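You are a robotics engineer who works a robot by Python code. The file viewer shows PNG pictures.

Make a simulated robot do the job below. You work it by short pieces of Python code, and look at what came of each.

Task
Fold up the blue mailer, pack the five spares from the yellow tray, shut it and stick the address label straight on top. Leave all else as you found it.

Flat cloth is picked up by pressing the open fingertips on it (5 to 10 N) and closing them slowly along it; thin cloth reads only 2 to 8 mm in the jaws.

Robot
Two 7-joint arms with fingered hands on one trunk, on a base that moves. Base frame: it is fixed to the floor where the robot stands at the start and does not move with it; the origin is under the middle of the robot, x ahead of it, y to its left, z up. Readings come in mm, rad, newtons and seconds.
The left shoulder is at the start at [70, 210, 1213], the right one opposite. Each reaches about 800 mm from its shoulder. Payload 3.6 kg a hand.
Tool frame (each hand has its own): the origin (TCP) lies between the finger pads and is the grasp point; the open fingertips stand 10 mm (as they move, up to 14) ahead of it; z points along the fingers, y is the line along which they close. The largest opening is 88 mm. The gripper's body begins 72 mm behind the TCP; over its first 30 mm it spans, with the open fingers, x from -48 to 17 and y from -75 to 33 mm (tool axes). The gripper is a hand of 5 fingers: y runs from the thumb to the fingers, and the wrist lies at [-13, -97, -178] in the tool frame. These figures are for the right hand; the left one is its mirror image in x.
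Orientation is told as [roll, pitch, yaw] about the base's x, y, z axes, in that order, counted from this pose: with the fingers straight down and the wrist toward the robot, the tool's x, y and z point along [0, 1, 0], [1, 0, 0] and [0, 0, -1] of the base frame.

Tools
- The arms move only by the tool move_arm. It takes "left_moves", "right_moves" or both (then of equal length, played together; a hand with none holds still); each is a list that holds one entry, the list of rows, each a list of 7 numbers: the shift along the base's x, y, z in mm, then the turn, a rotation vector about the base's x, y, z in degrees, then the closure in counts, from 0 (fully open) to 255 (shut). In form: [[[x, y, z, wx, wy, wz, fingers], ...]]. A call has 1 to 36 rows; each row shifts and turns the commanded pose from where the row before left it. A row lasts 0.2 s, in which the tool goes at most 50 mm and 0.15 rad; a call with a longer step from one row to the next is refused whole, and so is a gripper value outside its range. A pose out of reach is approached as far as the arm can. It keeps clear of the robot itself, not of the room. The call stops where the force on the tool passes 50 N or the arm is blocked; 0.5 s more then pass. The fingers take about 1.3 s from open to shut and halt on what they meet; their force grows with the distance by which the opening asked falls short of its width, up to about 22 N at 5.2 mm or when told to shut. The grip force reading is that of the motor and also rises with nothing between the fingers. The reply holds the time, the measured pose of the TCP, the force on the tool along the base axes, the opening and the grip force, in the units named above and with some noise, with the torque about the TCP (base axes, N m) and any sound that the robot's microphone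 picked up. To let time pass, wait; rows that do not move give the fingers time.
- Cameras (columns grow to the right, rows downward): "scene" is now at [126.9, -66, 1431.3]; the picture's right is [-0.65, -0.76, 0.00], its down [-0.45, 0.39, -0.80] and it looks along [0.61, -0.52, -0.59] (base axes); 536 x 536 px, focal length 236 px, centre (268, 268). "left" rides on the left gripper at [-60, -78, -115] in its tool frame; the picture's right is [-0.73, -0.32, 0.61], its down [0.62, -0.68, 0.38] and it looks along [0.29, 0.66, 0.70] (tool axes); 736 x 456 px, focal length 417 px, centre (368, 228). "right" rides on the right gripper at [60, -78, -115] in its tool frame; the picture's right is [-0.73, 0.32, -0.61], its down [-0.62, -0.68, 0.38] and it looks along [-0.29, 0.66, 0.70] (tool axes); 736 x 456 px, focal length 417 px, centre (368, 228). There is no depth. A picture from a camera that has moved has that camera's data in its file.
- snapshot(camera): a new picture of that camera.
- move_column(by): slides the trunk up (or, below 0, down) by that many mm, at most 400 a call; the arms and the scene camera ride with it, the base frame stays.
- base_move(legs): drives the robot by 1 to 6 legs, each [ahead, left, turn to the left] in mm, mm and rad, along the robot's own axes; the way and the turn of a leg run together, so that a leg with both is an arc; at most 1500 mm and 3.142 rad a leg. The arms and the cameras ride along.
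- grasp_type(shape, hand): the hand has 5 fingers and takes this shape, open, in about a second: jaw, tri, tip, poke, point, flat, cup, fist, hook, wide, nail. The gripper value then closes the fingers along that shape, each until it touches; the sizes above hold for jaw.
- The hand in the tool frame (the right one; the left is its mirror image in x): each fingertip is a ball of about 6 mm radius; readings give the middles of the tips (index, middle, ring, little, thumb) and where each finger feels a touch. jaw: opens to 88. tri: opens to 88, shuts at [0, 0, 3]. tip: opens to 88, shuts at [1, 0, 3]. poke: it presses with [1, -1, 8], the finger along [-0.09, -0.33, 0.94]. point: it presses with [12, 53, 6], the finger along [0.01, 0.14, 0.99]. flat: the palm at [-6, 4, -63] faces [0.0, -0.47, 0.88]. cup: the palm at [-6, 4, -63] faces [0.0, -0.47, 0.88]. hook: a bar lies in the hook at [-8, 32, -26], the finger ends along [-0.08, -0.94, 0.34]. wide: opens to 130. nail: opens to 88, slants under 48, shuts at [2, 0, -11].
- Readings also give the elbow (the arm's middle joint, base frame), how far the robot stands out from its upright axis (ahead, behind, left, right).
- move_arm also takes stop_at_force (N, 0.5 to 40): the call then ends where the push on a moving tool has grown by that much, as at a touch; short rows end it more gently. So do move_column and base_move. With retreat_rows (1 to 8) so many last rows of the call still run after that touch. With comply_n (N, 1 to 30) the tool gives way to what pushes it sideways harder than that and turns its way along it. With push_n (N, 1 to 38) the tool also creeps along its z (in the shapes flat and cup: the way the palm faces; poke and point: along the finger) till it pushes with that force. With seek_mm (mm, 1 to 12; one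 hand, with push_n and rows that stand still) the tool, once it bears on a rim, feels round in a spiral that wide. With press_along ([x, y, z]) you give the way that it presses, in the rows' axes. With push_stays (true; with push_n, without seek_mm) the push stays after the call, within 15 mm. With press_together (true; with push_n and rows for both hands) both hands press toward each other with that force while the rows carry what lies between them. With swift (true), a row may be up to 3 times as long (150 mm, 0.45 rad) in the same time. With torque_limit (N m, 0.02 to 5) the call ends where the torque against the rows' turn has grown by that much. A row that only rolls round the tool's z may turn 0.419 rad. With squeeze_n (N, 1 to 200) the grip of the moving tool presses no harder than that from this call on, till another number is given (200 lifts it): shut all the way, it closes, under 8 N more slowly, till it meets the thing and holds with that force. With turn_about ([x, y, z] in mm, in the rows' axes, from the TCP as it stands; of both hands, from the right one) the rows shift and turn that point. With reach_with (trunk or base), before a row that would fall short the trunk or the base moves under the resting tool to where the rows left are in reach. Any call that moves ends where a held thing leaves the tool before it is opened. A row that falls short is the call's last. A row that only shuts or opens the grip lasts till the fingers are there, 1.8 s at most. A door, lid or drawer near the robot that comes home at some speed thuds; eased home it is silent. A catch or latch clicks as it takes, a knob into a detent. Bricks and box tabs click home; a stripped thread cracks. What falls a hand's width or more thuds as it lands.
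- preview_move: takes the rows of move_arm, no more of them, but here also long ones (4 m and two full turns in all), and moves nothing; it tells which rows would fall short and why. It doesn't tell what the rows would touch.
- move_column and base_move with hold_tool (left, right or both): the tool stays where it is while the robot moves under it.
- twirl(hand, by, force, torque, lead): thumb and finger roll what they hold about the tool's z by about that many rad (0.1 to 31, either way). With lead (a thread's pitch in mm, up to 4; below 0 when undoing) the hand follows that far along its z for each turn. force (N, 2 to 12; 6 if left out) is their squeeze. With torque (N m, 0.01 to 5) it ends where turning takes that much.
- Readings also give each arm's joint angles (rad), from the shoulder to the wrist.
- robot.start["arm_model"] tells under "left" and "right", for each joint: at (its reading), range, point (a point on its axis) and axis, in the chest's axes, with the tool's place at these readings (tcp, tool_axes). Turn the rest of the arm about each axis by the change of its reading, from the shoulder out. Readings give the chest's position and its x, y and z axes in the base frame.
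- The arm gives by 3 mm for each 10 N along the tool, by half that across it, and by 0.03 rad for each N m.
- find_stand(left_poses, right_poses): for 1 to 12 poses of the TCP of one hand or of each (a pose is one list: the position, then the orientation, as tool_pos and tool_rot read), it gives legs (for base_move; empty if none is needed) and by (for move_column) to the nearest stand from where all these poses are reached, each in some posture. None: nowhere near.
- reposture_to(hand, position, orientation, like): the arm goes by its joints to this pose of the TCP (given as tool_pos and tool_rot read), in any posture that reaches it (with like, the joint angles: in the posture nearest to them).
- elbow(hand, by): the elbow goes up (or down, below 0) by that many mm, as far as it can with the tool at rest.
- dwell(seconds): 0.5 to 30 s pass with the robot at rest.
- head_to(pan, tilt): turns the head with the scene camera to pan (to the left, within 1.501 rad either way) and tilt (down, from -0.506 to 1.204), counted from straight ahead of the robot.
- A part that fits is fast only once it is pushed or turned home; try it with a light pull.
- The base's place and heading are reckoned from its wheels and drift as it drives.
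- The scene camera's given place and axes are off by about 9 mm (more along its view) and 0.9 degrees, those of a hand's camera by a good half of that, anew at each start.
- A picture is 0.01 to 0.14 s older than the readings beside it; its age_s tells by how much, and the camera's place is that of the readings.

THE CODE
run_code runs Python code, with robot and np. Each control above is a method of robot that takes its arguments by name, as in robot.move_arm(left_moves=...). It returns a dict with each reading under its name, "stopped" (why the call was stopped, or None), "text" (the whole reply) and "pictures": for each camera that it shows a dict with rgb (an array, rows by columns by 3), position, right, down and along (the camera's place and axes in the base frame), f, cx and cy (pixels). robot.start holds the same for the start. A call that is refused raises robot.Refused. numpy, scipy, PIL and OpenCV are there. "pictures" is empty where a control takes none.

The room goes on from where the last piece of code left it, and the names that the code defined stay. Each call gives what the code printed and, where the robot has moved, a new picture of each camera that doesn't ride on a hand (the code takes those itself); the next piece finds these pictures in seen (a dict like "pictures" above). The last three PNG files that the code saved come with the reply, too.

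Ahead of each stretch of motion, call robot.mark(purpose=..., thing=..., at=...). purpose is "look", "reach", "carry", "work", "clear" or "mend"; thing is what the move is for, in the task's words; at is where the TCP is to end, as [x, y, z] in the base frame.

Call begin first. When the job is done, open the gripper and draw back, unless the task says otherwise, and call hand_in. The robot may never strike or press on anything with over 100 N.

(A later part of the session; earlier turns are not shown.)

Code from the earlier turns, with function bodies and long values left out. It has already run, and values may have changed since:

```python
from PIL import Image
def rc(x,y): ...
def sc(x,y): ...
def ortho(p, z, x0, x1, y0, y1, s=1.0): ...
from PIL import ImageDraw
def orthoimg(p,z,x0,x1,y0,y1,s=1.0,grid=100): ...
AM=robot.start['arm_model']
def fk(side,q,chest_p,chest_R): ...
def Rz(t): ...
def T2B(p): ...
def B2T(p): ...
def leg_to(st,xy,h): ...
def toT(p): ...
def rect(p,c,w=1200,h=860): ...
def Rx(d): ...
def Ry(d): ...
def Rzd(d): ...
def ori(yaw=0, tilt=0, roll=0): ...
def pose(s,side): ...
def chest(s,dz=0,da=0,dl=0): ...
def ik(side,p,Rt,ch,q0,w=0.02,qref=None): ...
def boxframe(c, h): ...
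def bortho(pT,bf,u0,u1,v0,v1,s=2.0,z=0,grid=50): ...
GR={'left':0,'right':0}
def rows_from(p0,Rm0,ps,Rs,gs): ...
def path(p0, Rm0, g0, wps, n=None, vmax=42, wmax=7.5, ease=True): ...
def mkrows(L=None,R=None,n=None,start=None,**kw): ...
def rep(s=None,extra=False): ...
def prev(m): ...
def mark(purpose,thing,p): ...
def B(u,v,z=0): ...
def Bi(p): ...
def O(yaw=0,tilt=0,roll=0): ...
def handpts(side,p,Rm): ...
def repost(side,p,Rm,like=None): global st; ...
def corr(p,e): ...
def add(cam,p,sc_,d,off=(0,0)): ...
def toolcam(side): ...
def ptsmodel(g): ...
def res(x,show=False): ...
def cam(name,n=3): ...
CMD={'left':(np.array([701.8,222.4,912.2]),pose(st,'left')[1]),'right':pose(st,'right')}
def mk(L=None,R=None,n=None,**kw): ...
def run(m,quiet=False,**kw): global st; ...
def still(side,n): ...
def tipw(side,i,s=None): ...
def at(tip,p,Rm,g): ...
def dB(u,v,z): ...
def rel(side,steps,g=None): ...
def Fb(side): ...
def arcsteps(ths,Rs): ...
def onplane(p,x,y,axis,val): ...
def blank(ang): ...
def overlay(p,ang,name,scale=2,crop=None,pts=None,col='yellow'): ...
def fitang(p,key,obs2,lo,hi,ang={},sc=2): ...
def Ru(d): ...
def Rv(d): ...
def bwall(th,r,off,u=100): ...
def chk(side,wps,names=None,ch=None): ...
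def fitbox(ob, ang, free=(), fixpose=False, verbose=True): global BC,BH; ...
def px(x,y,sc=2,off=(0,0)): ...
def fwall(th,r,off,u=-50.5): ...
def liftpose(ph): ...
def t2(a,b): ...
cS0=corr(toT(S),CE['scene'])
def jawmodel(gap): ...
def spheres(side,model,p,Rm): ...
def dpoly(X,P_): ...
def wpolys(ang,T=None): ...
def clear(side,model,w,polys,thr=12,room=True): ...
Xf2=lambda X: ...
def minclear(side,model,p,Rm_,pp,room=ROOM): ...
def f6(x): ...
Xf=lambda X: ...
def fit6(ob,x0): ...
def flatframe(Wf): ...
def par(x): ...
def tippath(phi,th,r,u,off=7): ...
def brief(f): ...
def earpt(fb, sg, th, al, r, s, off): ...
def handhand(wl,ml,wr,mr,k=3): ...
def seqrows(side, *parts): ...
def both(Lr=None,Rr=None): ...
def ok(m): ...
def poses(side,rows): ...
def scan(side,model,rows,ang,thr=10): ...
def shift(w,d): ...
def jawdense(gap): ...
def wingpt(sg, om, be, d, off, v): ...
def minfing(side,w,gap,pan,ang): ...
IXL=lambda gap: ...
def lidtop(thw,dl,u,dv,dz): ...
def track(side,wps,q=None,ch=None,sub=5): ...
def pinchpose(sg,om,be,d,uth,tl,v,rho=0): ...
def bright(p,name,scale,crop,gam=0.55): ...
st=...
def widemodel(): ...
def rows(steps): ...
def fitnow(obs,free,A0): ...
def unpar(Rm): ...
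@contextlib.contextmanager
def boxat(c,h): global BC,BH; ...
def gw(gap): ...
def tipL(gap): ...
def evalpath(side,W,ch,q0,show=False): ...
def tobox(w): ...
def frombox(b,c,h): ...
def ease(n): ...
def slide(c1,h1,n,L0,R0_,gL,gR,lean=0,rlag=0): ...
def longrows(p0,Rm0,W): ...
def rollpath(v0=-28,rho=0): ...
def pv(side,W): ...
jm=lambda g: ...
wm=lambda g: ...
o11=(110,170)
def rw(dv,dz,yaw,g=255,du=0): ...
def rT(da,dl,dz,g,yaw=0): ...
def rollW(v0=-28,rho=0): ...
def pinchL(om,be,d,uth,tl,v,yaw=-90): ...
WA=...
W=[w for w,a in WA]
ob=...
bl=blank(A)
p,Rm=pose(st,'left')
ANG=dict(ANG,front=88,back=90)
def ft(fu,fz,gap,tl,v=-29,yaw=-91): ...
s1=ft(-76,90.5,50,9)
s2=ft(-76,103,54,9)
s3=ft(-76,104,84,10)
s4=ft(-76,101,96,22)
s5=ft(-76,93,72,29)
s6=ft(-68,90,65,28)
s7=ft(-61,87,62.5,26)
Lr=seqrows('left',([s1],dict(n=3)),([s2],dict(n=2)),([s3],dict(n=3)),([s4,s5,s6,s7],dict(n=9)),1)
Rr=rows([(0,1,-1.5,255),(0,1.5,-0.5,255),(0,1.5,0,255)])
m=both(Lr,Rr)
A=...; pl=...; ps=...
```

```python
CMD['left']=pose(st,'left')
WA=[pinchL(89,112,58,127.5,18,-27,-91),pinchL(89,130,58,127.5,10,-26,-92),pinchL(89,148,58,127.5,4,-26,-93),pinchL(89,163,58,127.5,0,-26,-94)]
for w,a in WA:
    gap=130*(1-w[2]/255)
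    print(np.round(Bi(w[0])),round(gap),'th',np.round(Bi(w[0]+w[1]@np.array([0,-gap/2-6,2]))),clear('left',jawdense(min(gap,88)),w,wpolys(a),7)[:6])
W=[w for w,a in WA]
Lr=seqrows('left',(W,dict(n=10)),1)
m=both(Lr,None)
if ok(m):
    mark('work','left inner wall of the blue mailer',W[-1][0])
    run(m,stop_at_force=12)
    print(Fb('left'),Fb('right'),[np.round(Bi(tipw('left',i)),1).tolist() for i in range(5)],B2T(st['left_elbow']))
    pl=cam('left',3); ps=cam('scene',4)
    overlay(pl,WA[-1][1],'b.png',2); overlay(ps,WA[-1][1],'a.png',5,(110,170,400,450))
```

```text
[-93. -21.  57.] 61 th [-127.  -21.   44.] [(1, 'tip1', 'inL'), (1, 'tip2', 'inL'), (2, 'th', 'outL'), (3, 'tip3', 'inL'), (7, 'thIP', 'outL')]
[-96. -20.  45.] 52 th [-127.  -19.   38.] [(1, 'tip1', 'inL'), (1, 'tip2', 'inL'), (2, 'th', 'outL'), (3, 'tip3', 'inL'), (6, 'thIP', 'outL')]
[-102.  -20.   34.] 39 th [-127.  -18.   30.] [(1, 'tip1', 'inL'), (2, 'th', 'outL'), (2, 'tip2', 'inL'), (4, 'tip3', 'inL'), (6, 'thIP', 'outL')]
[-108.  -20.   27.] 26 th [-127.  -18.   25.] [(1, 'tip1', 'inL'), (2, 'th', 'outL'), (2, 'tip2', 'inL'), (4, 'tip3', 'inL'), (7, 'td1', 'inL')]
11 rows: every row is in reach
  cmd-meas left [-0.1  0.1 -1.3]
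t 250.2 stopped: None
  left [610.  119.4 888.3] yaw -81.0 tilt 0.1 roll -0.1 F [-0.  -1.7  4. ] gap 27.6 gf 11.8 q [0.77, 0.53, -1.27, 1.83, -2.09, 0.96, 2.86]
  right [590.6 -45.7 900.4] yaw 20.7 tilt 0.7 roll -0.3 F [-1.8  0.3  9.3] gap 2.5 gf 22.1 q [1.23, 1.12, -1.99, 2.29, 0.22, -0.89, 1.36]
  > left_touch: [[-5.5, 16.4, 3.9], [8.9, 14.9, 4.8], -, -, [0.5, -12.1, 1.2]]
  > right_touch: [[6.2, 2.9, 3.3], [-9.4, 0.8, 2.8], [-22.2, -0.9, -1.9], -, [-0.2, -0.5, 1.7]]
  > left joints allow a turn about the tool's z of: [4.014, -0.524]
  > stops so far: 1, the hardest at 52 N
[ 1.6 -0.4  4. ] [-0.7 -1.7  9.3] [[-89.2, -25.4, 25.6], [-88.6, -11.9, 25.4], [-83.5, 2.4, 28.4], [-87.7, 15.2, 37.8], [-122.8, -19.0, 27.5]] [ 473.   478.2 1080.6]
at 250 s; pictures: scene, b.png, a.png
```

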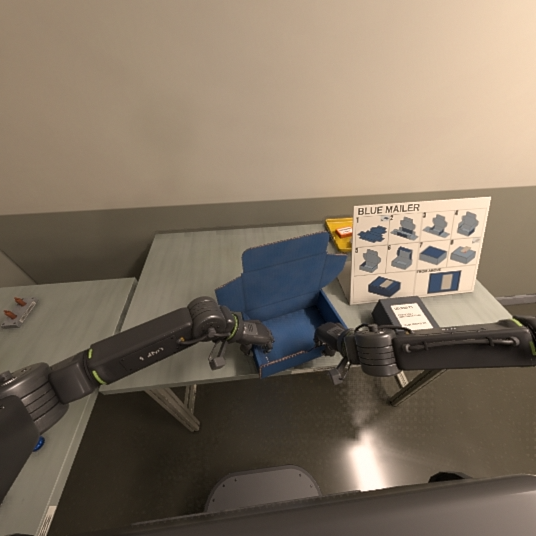

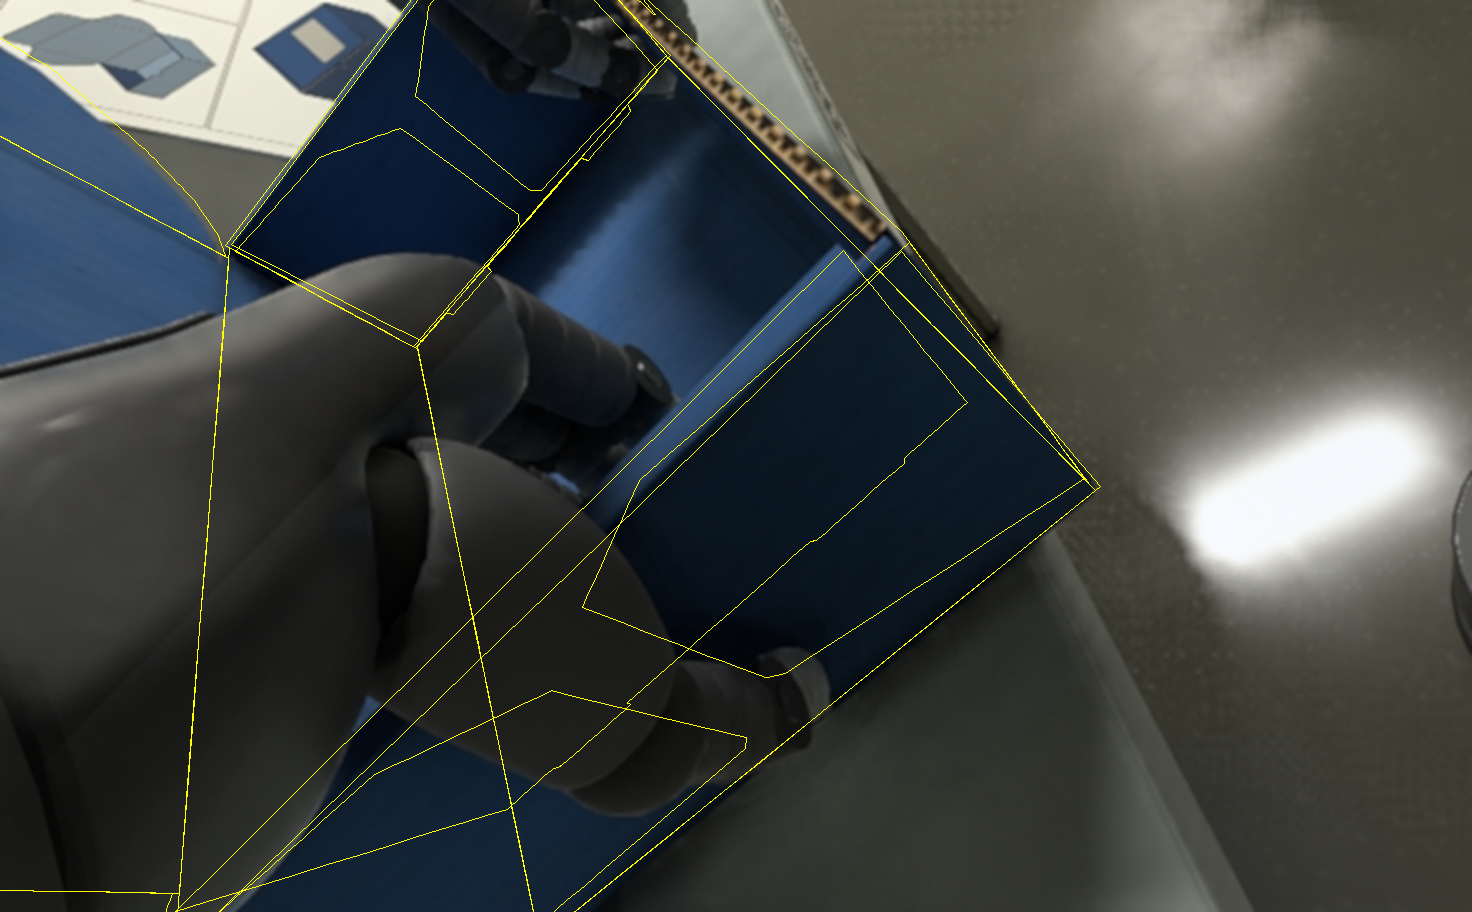

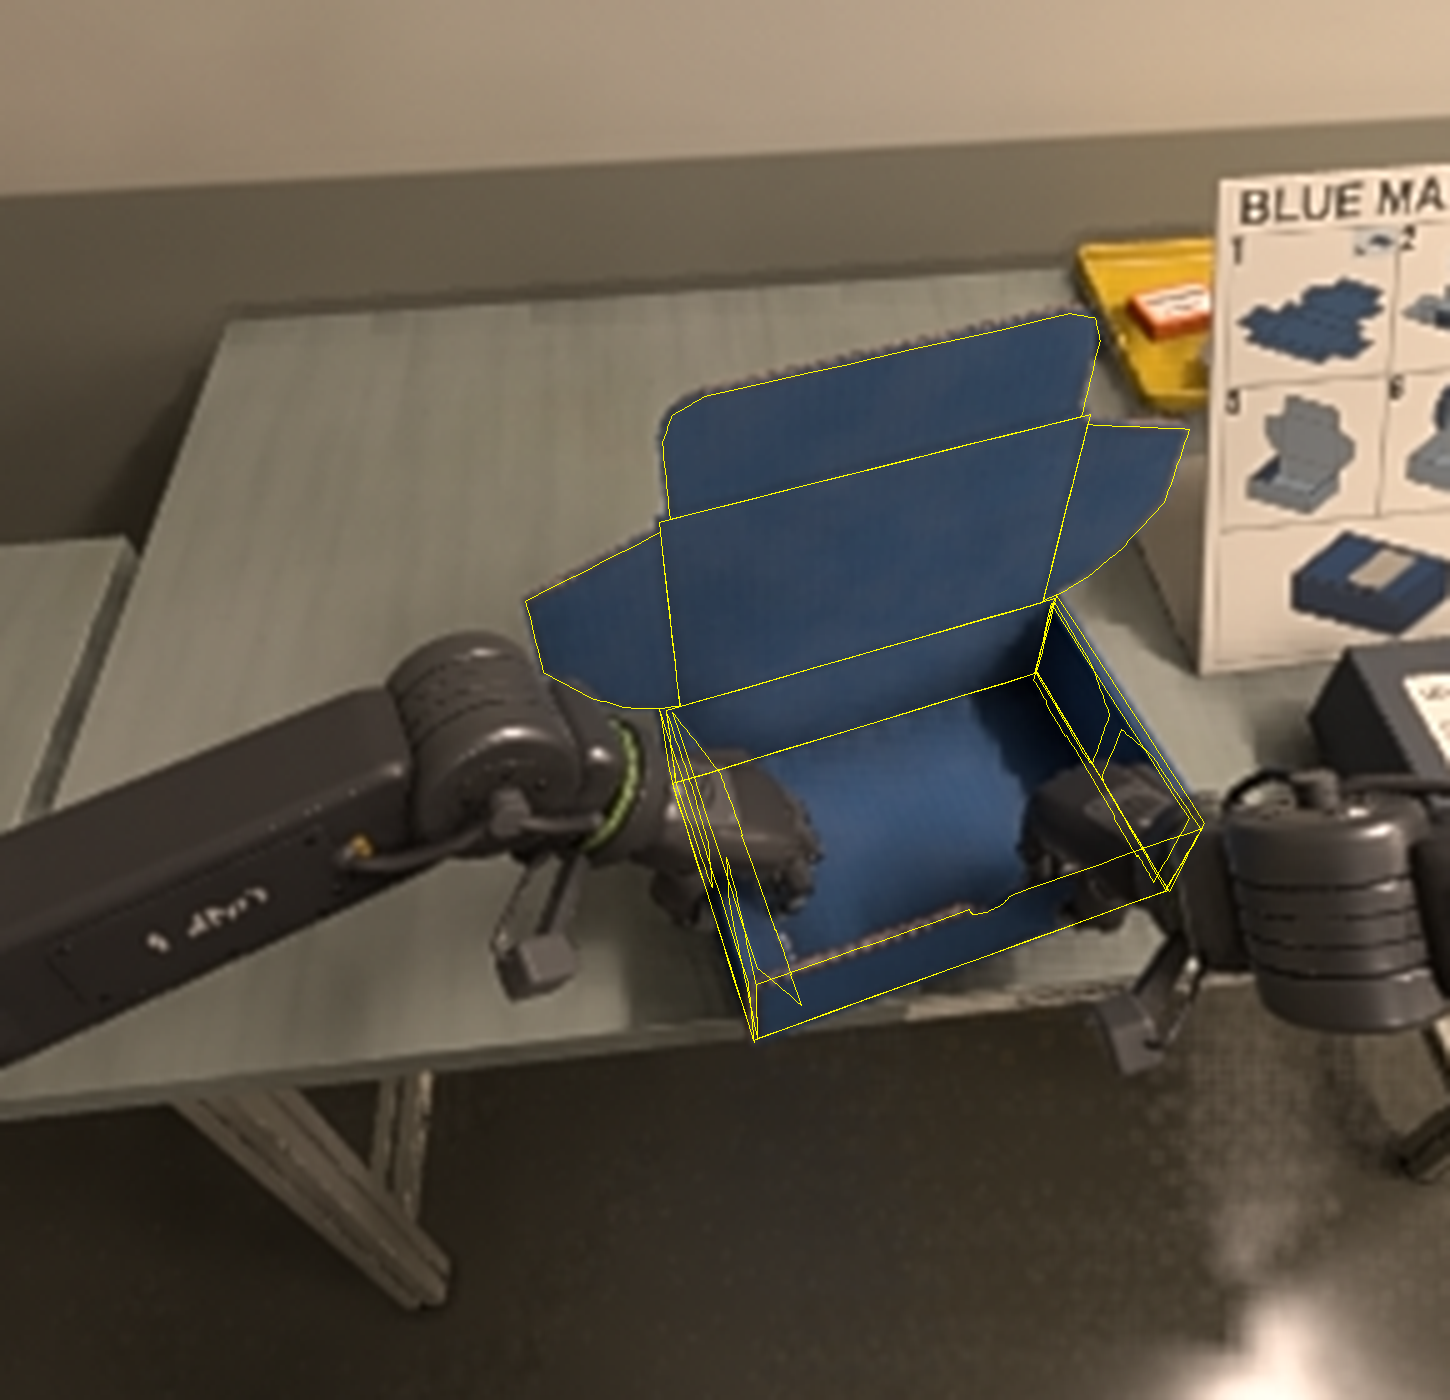

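```python
bright(pl,'b.png',8,(380,90,500,180),0.55)
bright(ps,'a.png',12,(230,320,310,390),0.55)
pr=cam('right',3); bright(pr,'c.png',2,(0,0,736,456),0.6)
print(Bi(pl['position']), st['left_fingertips'], st['left_wrist_torque'])
```

```text
[-190.3  -71.9  144.2] [[-4.4, 19.1, 2.7], [9.1, 18.7, 2.9], [23.7, 22.8, -0.1], [36.2, 17.7, -9.5], [-0.4, -14.9, 0.8]] [-0.09, 0.02, 0.04]
at 250 s; pictures: b.png, a.png, c.png
```

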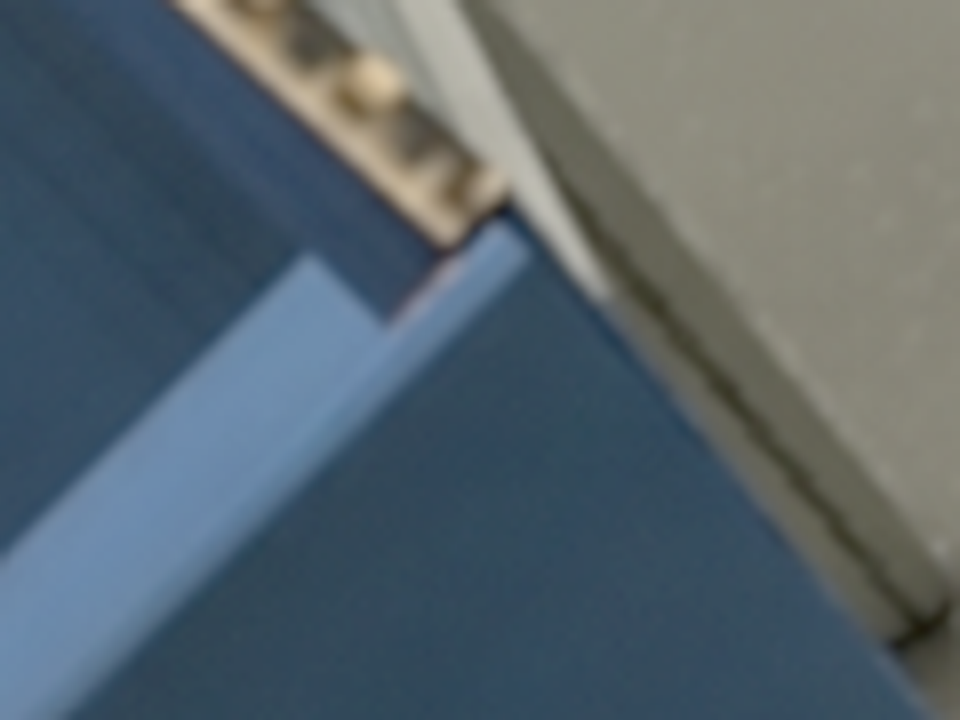

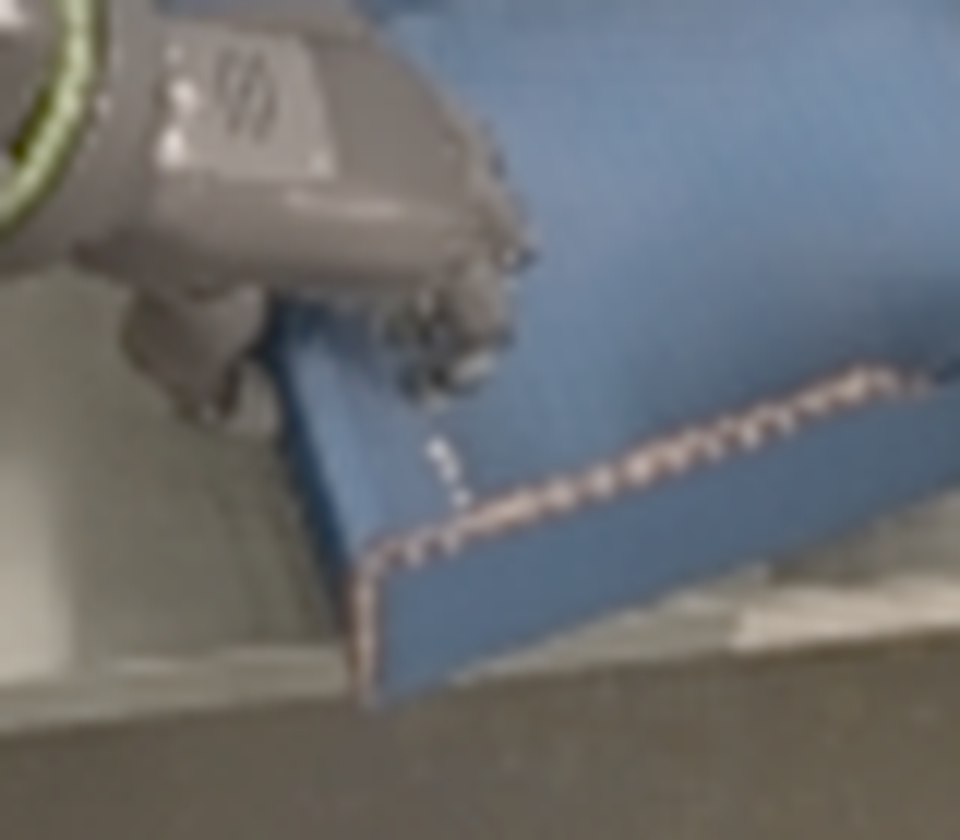

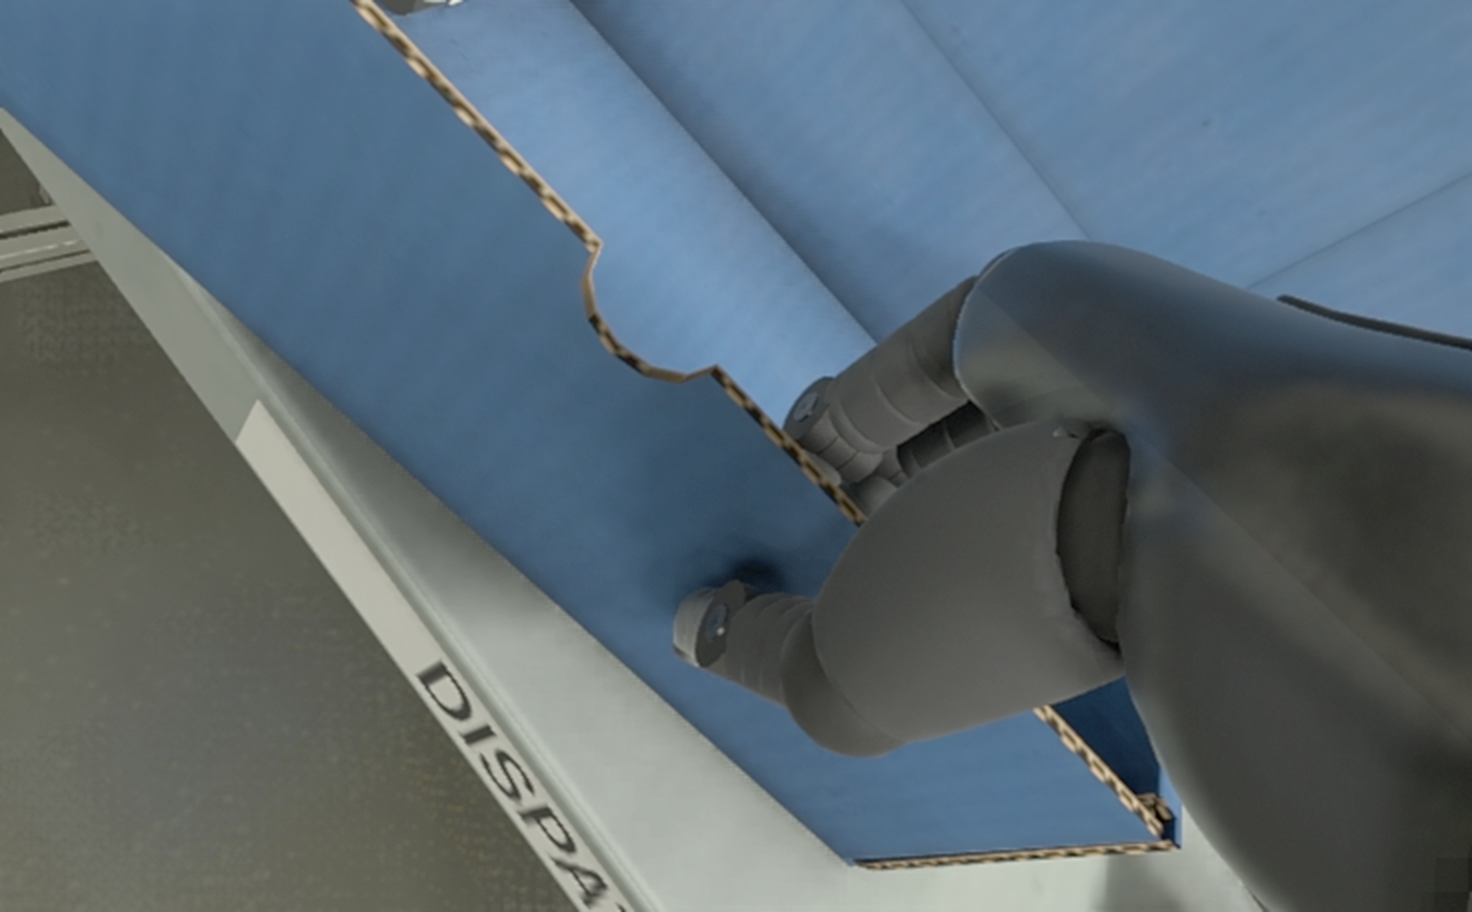

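```python
g0=GR['left']; print(g0)
Lr=rows([(-1,0,1.2,215),(-1.5,0,1.2,228),(-1.5,0,0.8,240),(-1.5,0,0,255),(-1,0,0,255),(0,0,0,255),(0,0,0,255)])
m=both(Lr,None)
if ok(m):
    mark('work','left inner wall of the blue mailer',CMD['left'][0]+dB(-6.5,0,3))
    run(m,squeeze_n=30)
    print(Fb('left'),Fb('right'),[np.round(Bi(tipw('left',i)),1).tolist() for i in range(5)])
    pl=cam('left',3); ps=cam('scene',4)
    bright(pl,'b.png',2,(0,0,736,456),0.6); bright(ps,'a.png',8,(210,290,360,400),0.6)
```

```text
203.6631802923867
7 rows: every row is in reach
  cmd-meas left [-1.6 -0.9  0.5]
t 252.3 stopped: None
  left [610.  126.7 889.7] yaw -80.9 tilt -0.2 roll -0.1 F [0.2 1.6 0.6] gap 13.2 gf 22.0 q [0.78, 0.56, -1.29, 1.85, -2.08, 0.96, 2.87]
  right [592.  -47.3 899.5] yaw 20.5 tilt 0.7 roll -0.3 F [-0.6 -1.8  7. ] gap 3.7 gf 21.9 q [1.23, 1.13, -1.99, 2.29, 0.22, -0.9, 1.36]
  > left_mean force: [0.36, -0.16, -0.23]
  > left_touch: [[-4.2, 5.9, 2.0], [8.5, 4.9, 0.6], -, -, [0.9, -3.5, 0.4]]
  > right_mean force: [-0.6, 0.67, 7.23]
  > right_touch: [[6.5, 3.4, 2.3], [-8.4, 0.4, 1.6], [-22.3, -0.9, -1.5], -, [1.3, 0.0, 0.2]]
  > left joints allow a turn about the tool's z of: [3.84, -0.524]
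  > stops so far: 1, the hardest at 52 N
[-1.5  0.5  0.6] [ 1.6 -1.   7. ] [[-105.8, -22.3, 28.0], [-105.3, -9.5, 28.9], [-101.9, 3.8, 30.6], [-102.0, 17.3, 38.8], [-123.1, -16.6, 29.1]]
at 252 s; pictures: scene, b.png, a.png
```

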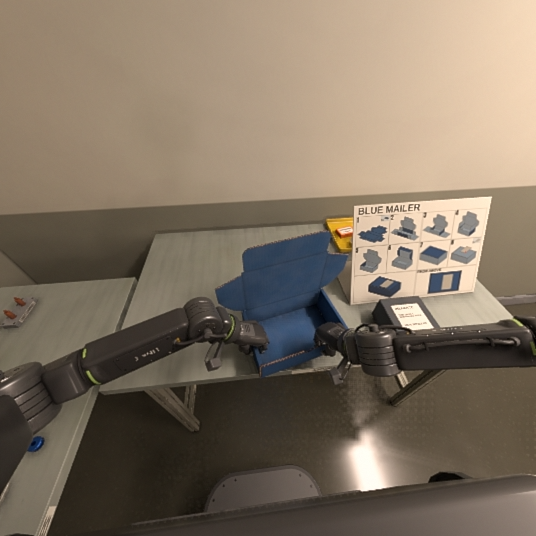

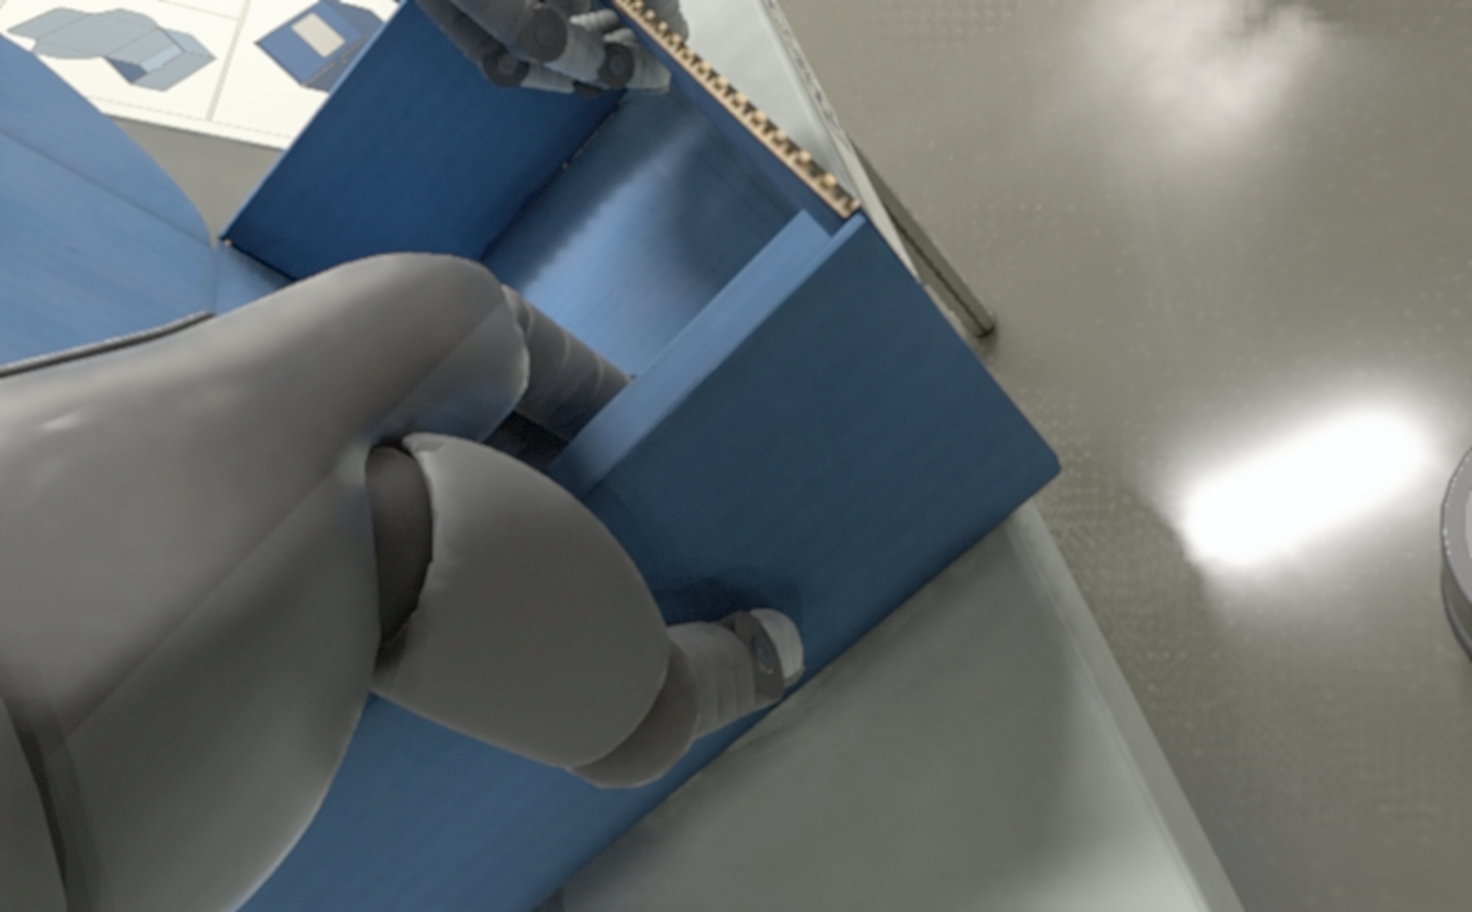

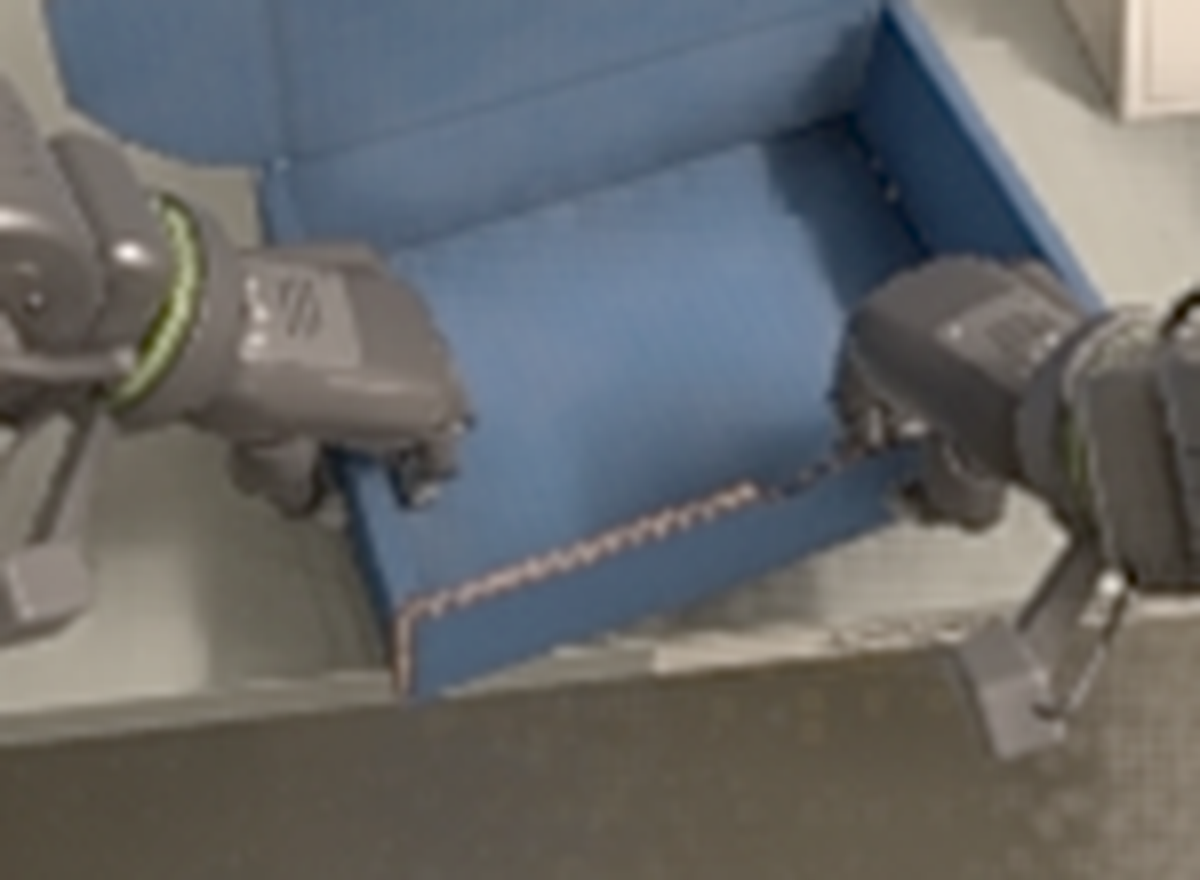

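```python
CMD['left']=(pose(st,'left')[0],CMD['left'][1]); b0=Bi(CMD['left'][0]); print(b0)
R1=Ru(-14)@CMD['left'][1]
w1=(B(b0[0]-0.5,b0[1]-7,23),R1,255); w2=(B(b0[0]-0.5,b0[1]-7,8),R1,255)
Lr=seqrows('left',([w1],dict(n=5)),([w2],dict(n=7,ease=False)))
print(clear('left',jawmodel(6),(B(b0[0],b0[1]-7,18),R1),wpolys(dict(ANG,outL=90,inL=180)),15,room=False))
m=both(Lr,None)
if ok(m):
    mark('work','left inner wall of the blue mailer',B(b0[0],b0[1]-7,18))
    run(m,squeeze_n=8,stop_at_force=28)
    print(Fb('left'),Fb('right'),[np.round(Bi(tipw('left',i)),1).tolist() for i in range(5)],Bi(pose(st,'left')[0]))
    pl=cam('left',3); bright(pl,'b.png',2,(0,0,736,456),0.6)
```

```text
[-115.1  -18.    29.7]
[(-1, 'th', 'outL'), (-1, 'tip2', 'earFL'), (0, 'tip1', 'earFL'), (0, 'tip3', 'earFL'), (1, 'tip1', 'inL'), (1, 'wrist', 'dustL'), (2, 'tip2', 'inL'), (3, 'tip3', 'inL'), (3, 'tip4', 'inL')]
12 rows: every row is in reach
  cmd-meas left [-1.   1.8 -8.8]
t 255.4 stopped: None
  left [604.1 123.8 876.8] yaw -80.9 tilt 1.1 roll -12.8 F [-0.3  1.9 19. ] gap 10.1 gf 7.7 q [0.77, 0.52, -1.25, 1.68, -1.78, 0.98, 2.71]
  right [591.6 -45.7 900.3] yaw 20.7 tilt 0.7 roll -0.4 F [ 1.  -1.3  7.3] gap 2.4 gf 21.3 q [1.23, 1.12, -1.99, 2.29, 0.22, -0.89, 1.36]
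  > left_touch: [[-5.9, 4.8, 2.0], [8.4, 3.2, 1.8], -, -, [-1.3, -4.9, 2.2]]
  > right_touch: [[6.6, 3.2, 3.3], [-9.0, 1.0, 3.9], [-21.5, 0.0, 0.4], -, [1.3, -0.9, 1.6]]
  > left joints allow a turn about the tool's z of: [1.396, -0.175]
  > heard: click, click
  > stops so far: 1, the hardest at 52 N
[-2.   0.2 19. ] [1.5 0.7 7.3] [[-105.3, -30.8, 16.3], [-104.2, -15.8, 12.9], [-104.4, -3.0, 12.1], [-103.3, 12.6, 18.7], [-124.1, -25.4, 15.0]] [-113.6  -24.4   16.8]
at 255 s; pictures: scene, b.png
```

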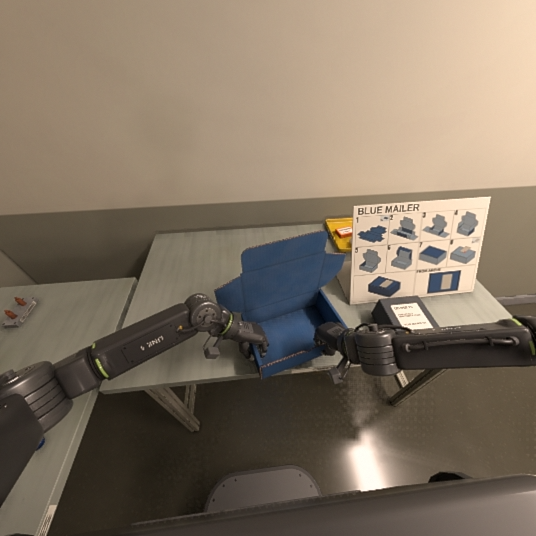

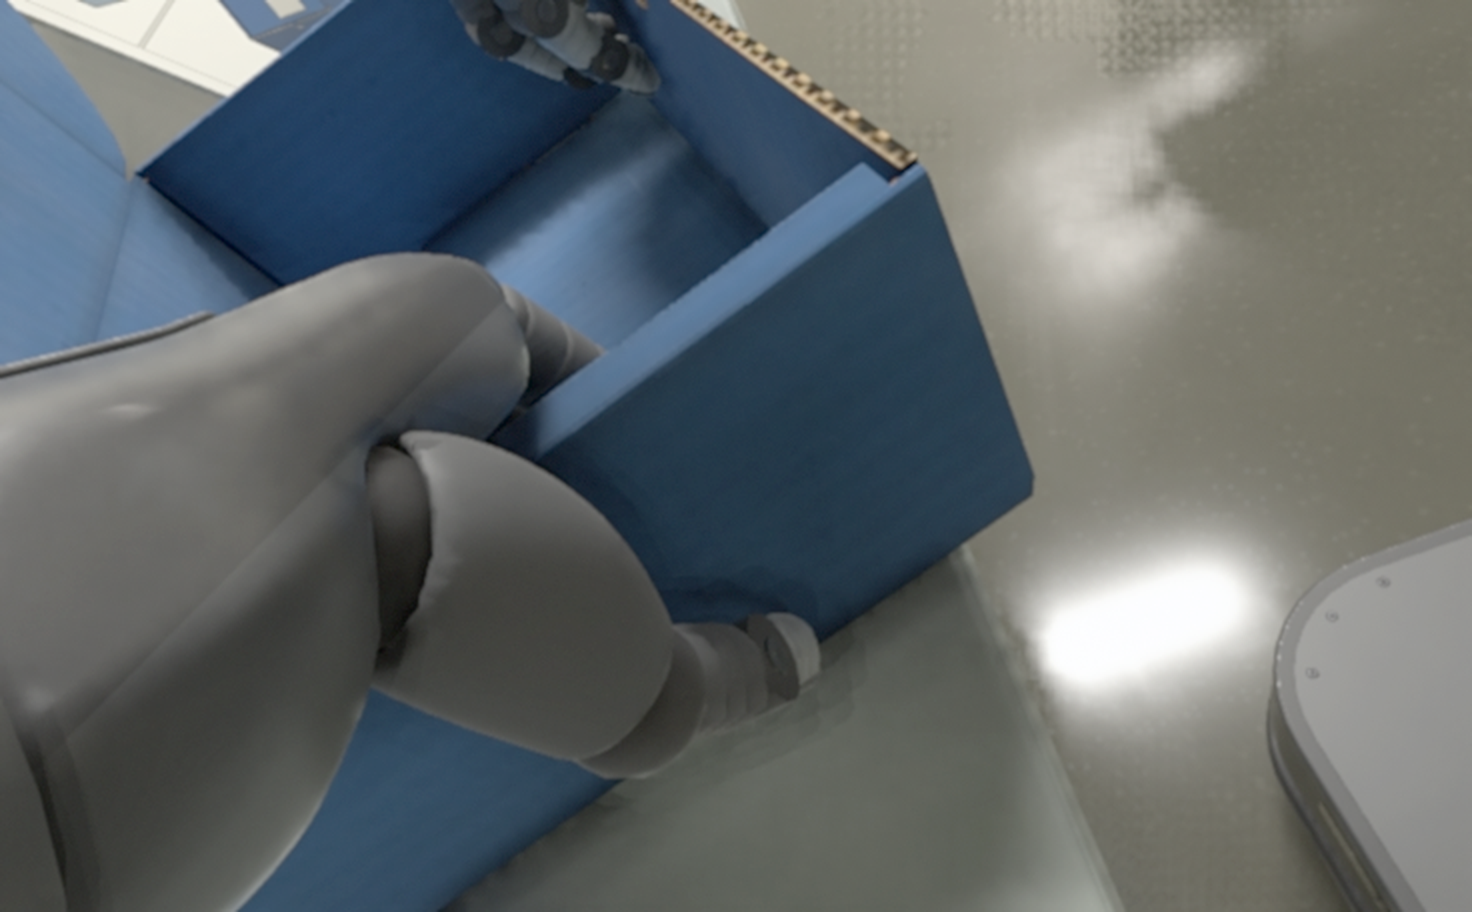

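```python
ANG=dict(ANG,outL=90,inL=180,earBL=90,earFL=90,front=89,back=89)
P_=np.array(AM['right']['point']); print(P_, np.linalg.norm(np.diff(P_,axis=0),axis=1))
ims=[]
for k in ['L','R','S','S1','S2','S5','cl','cr','cs','cR2','cS2','cL1','cS0','cR0','cr2']:
    p=globals()[k]; im=Image.fromarray(np.asarray(p['rgb']).astype(np.uint8)); im=im.resize((368,int(368*im.height/im.width))); ImageDraw.Draw(im).text((4,4),k,fill='red'); ims.append(im)
sheet=Image.new('RGB',(368*4,368*4))
for i,im in enumerate(ims): sheet.paste(im,((i%4)*368,(i//4)*368))
sheet.save('a.png')
print(robot.start['text'][:1500])
```

```text
[[  67.5 -140.4    0.5]
 [  67.5 -208.3    0.6]
 [  36.1 -293.2  -15.9]
 [ -13.3 -502.6  -42.2]
 [  73.2 -497.     2.6]
 [ 237.6 -427.2   88.1]
 [ 270.8 -427.2   44.3]] [ 67.9  92.  216.7  97.6 198.   55. ]
time_s: 0.0
left_tool_pos: [566.8, -35.7, 1158.8]
left_tool_rot: [0.001, 0.002, -0.001]
left_contact_force: [0.0, 0.0, 0.2]
left_wrist_torque: [-0.02, 0.03, -0.02]
left_finger_gap: 87.8
left_grasp_force: 0.1
left_shape: jaw
left_fingertips: [[-5.0, 49.5, 1.4], [8.5, 50.0, 3.5], [23.3, 49.5, -0.4], [35.9, 47.7, -15.2], [-0.1, -50.3, 0.8]]
left_joint angles: [1.939, 0.218, -1.655, 1.499, 1.306, -1.412, 1.314]
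left_elbow: [355.3, 248.2, 1318.2]
right_tool_pos: [339.1, -418.8, 1121.6]
right_tool_rot: [0.001, 0.001, 0.0]
right_contact_force: [0.2, 1.3, 0.6]
right_wrist_torque: [-0.05, 0.01, -0.02]
right_finger_gap: 87.4
right_grasp_force: 0.0
right_shape: jaw
right_fingertips: [[5.2, 48.8, 2.5], [-8.7, 49.8, 3.3], [-22.4, 49.7, 0.2], [-36.2, 47.7, -16.1], [-0.5, -50.7, 0.9]]
right_joint angles: [-1.084, 1.175, 1.56, 2.327, 1.506, -1.412, 0.363]
right_elbow: [-14.2, -504.7, 1169.7]
trunk travel left (down, up): [-749.0, 191.0]
robot x, y, heading: [1.5, 4.9, 0.001]
stands out: [632.0, 267.0, 308.0, 567.0]
chest position: [3.3, -2.0, 1213.1]
chest axes: [[1.0, 0.0, -0.002], [0.0, 1.0, 0.0016], [0.002, -0.0016, 1.0]]
head pan, tilt: [-0.71, 0.635]
at 255 s; pictures: a.png
```

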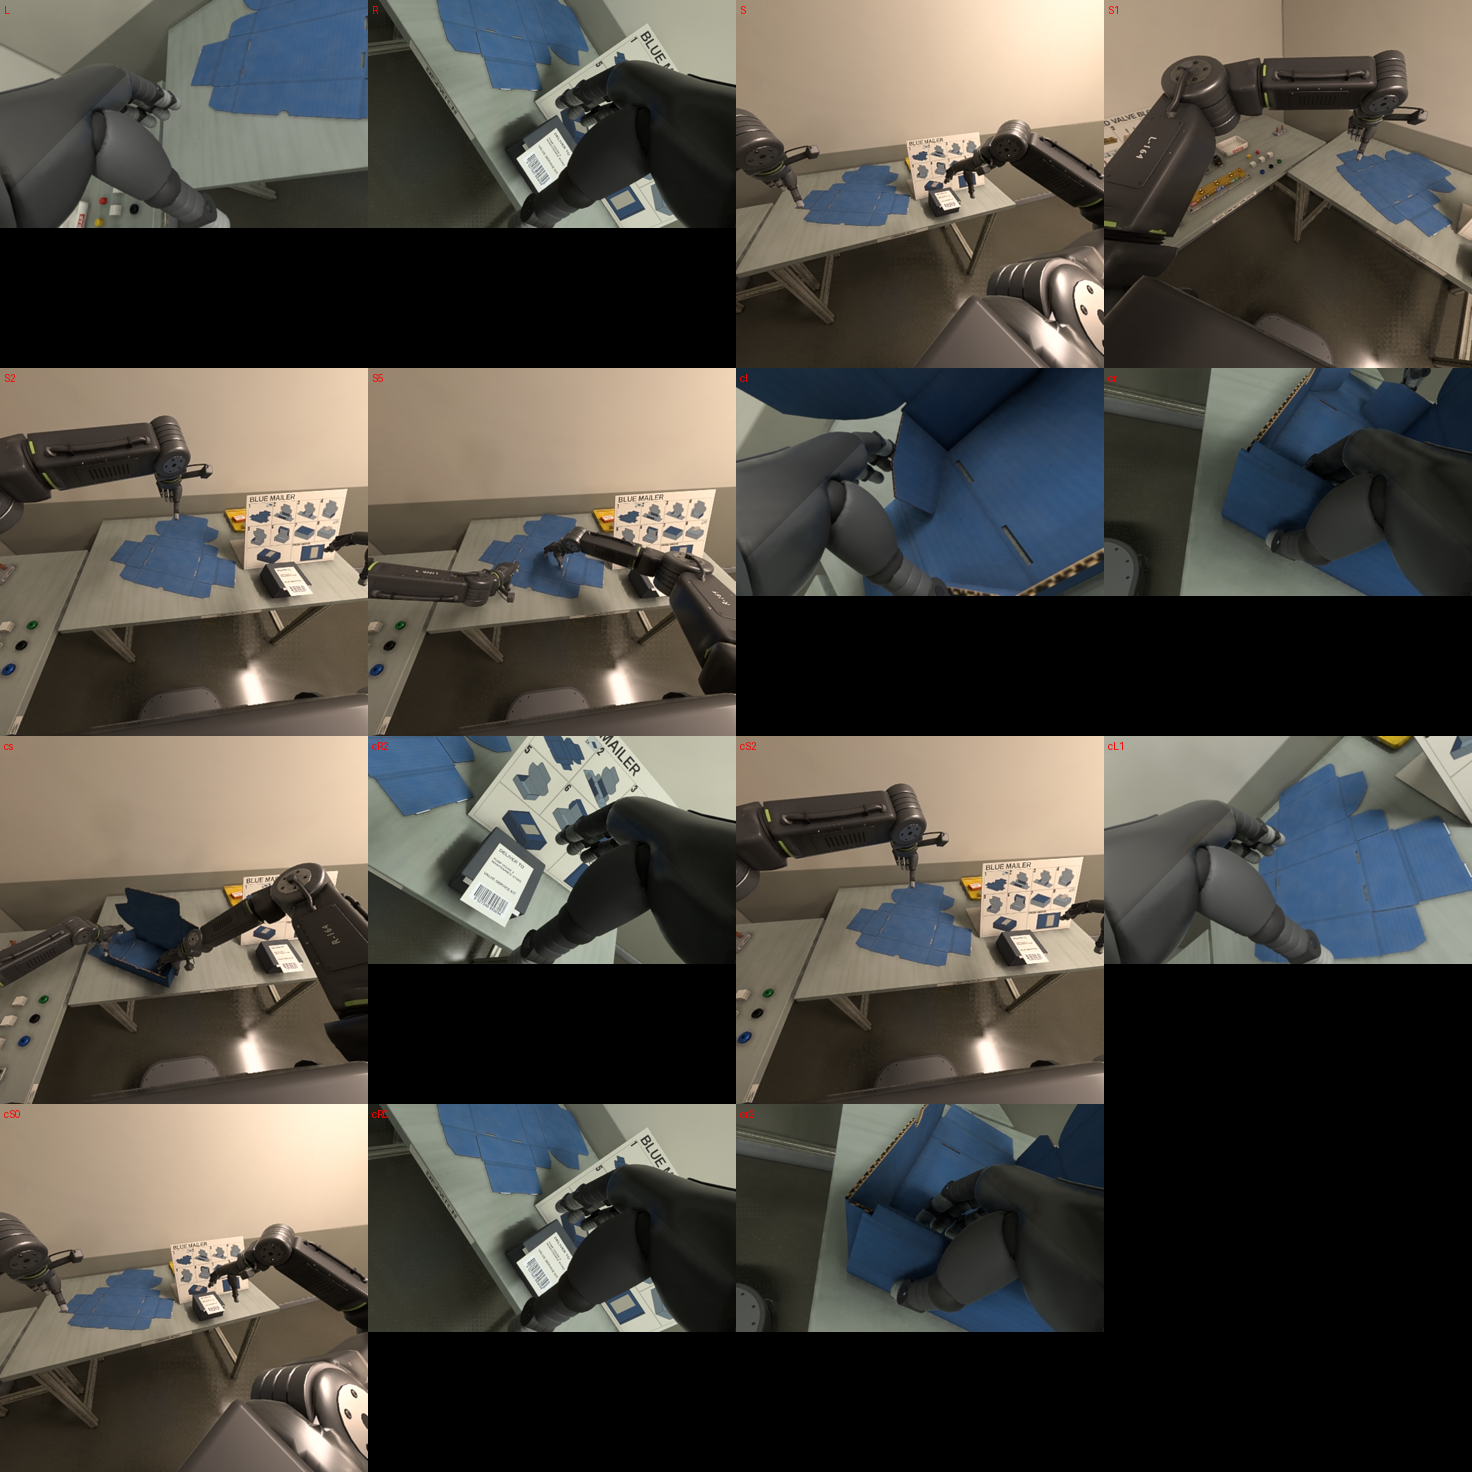

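```python
ps=cam('scene',6)
bright(ps,'a.png',10,(310,195,390,275),0.8)
bright(ps,'b.png',5,(330,170,536,420),0.7)
bright(cS0,'c.png',2.5,(0,0,536,536),0.7)
print(ps['position'])
```

```text
[ 337.4  125.  1475.9]
at 255 s; pictures: a.png, b.png, c.png
```

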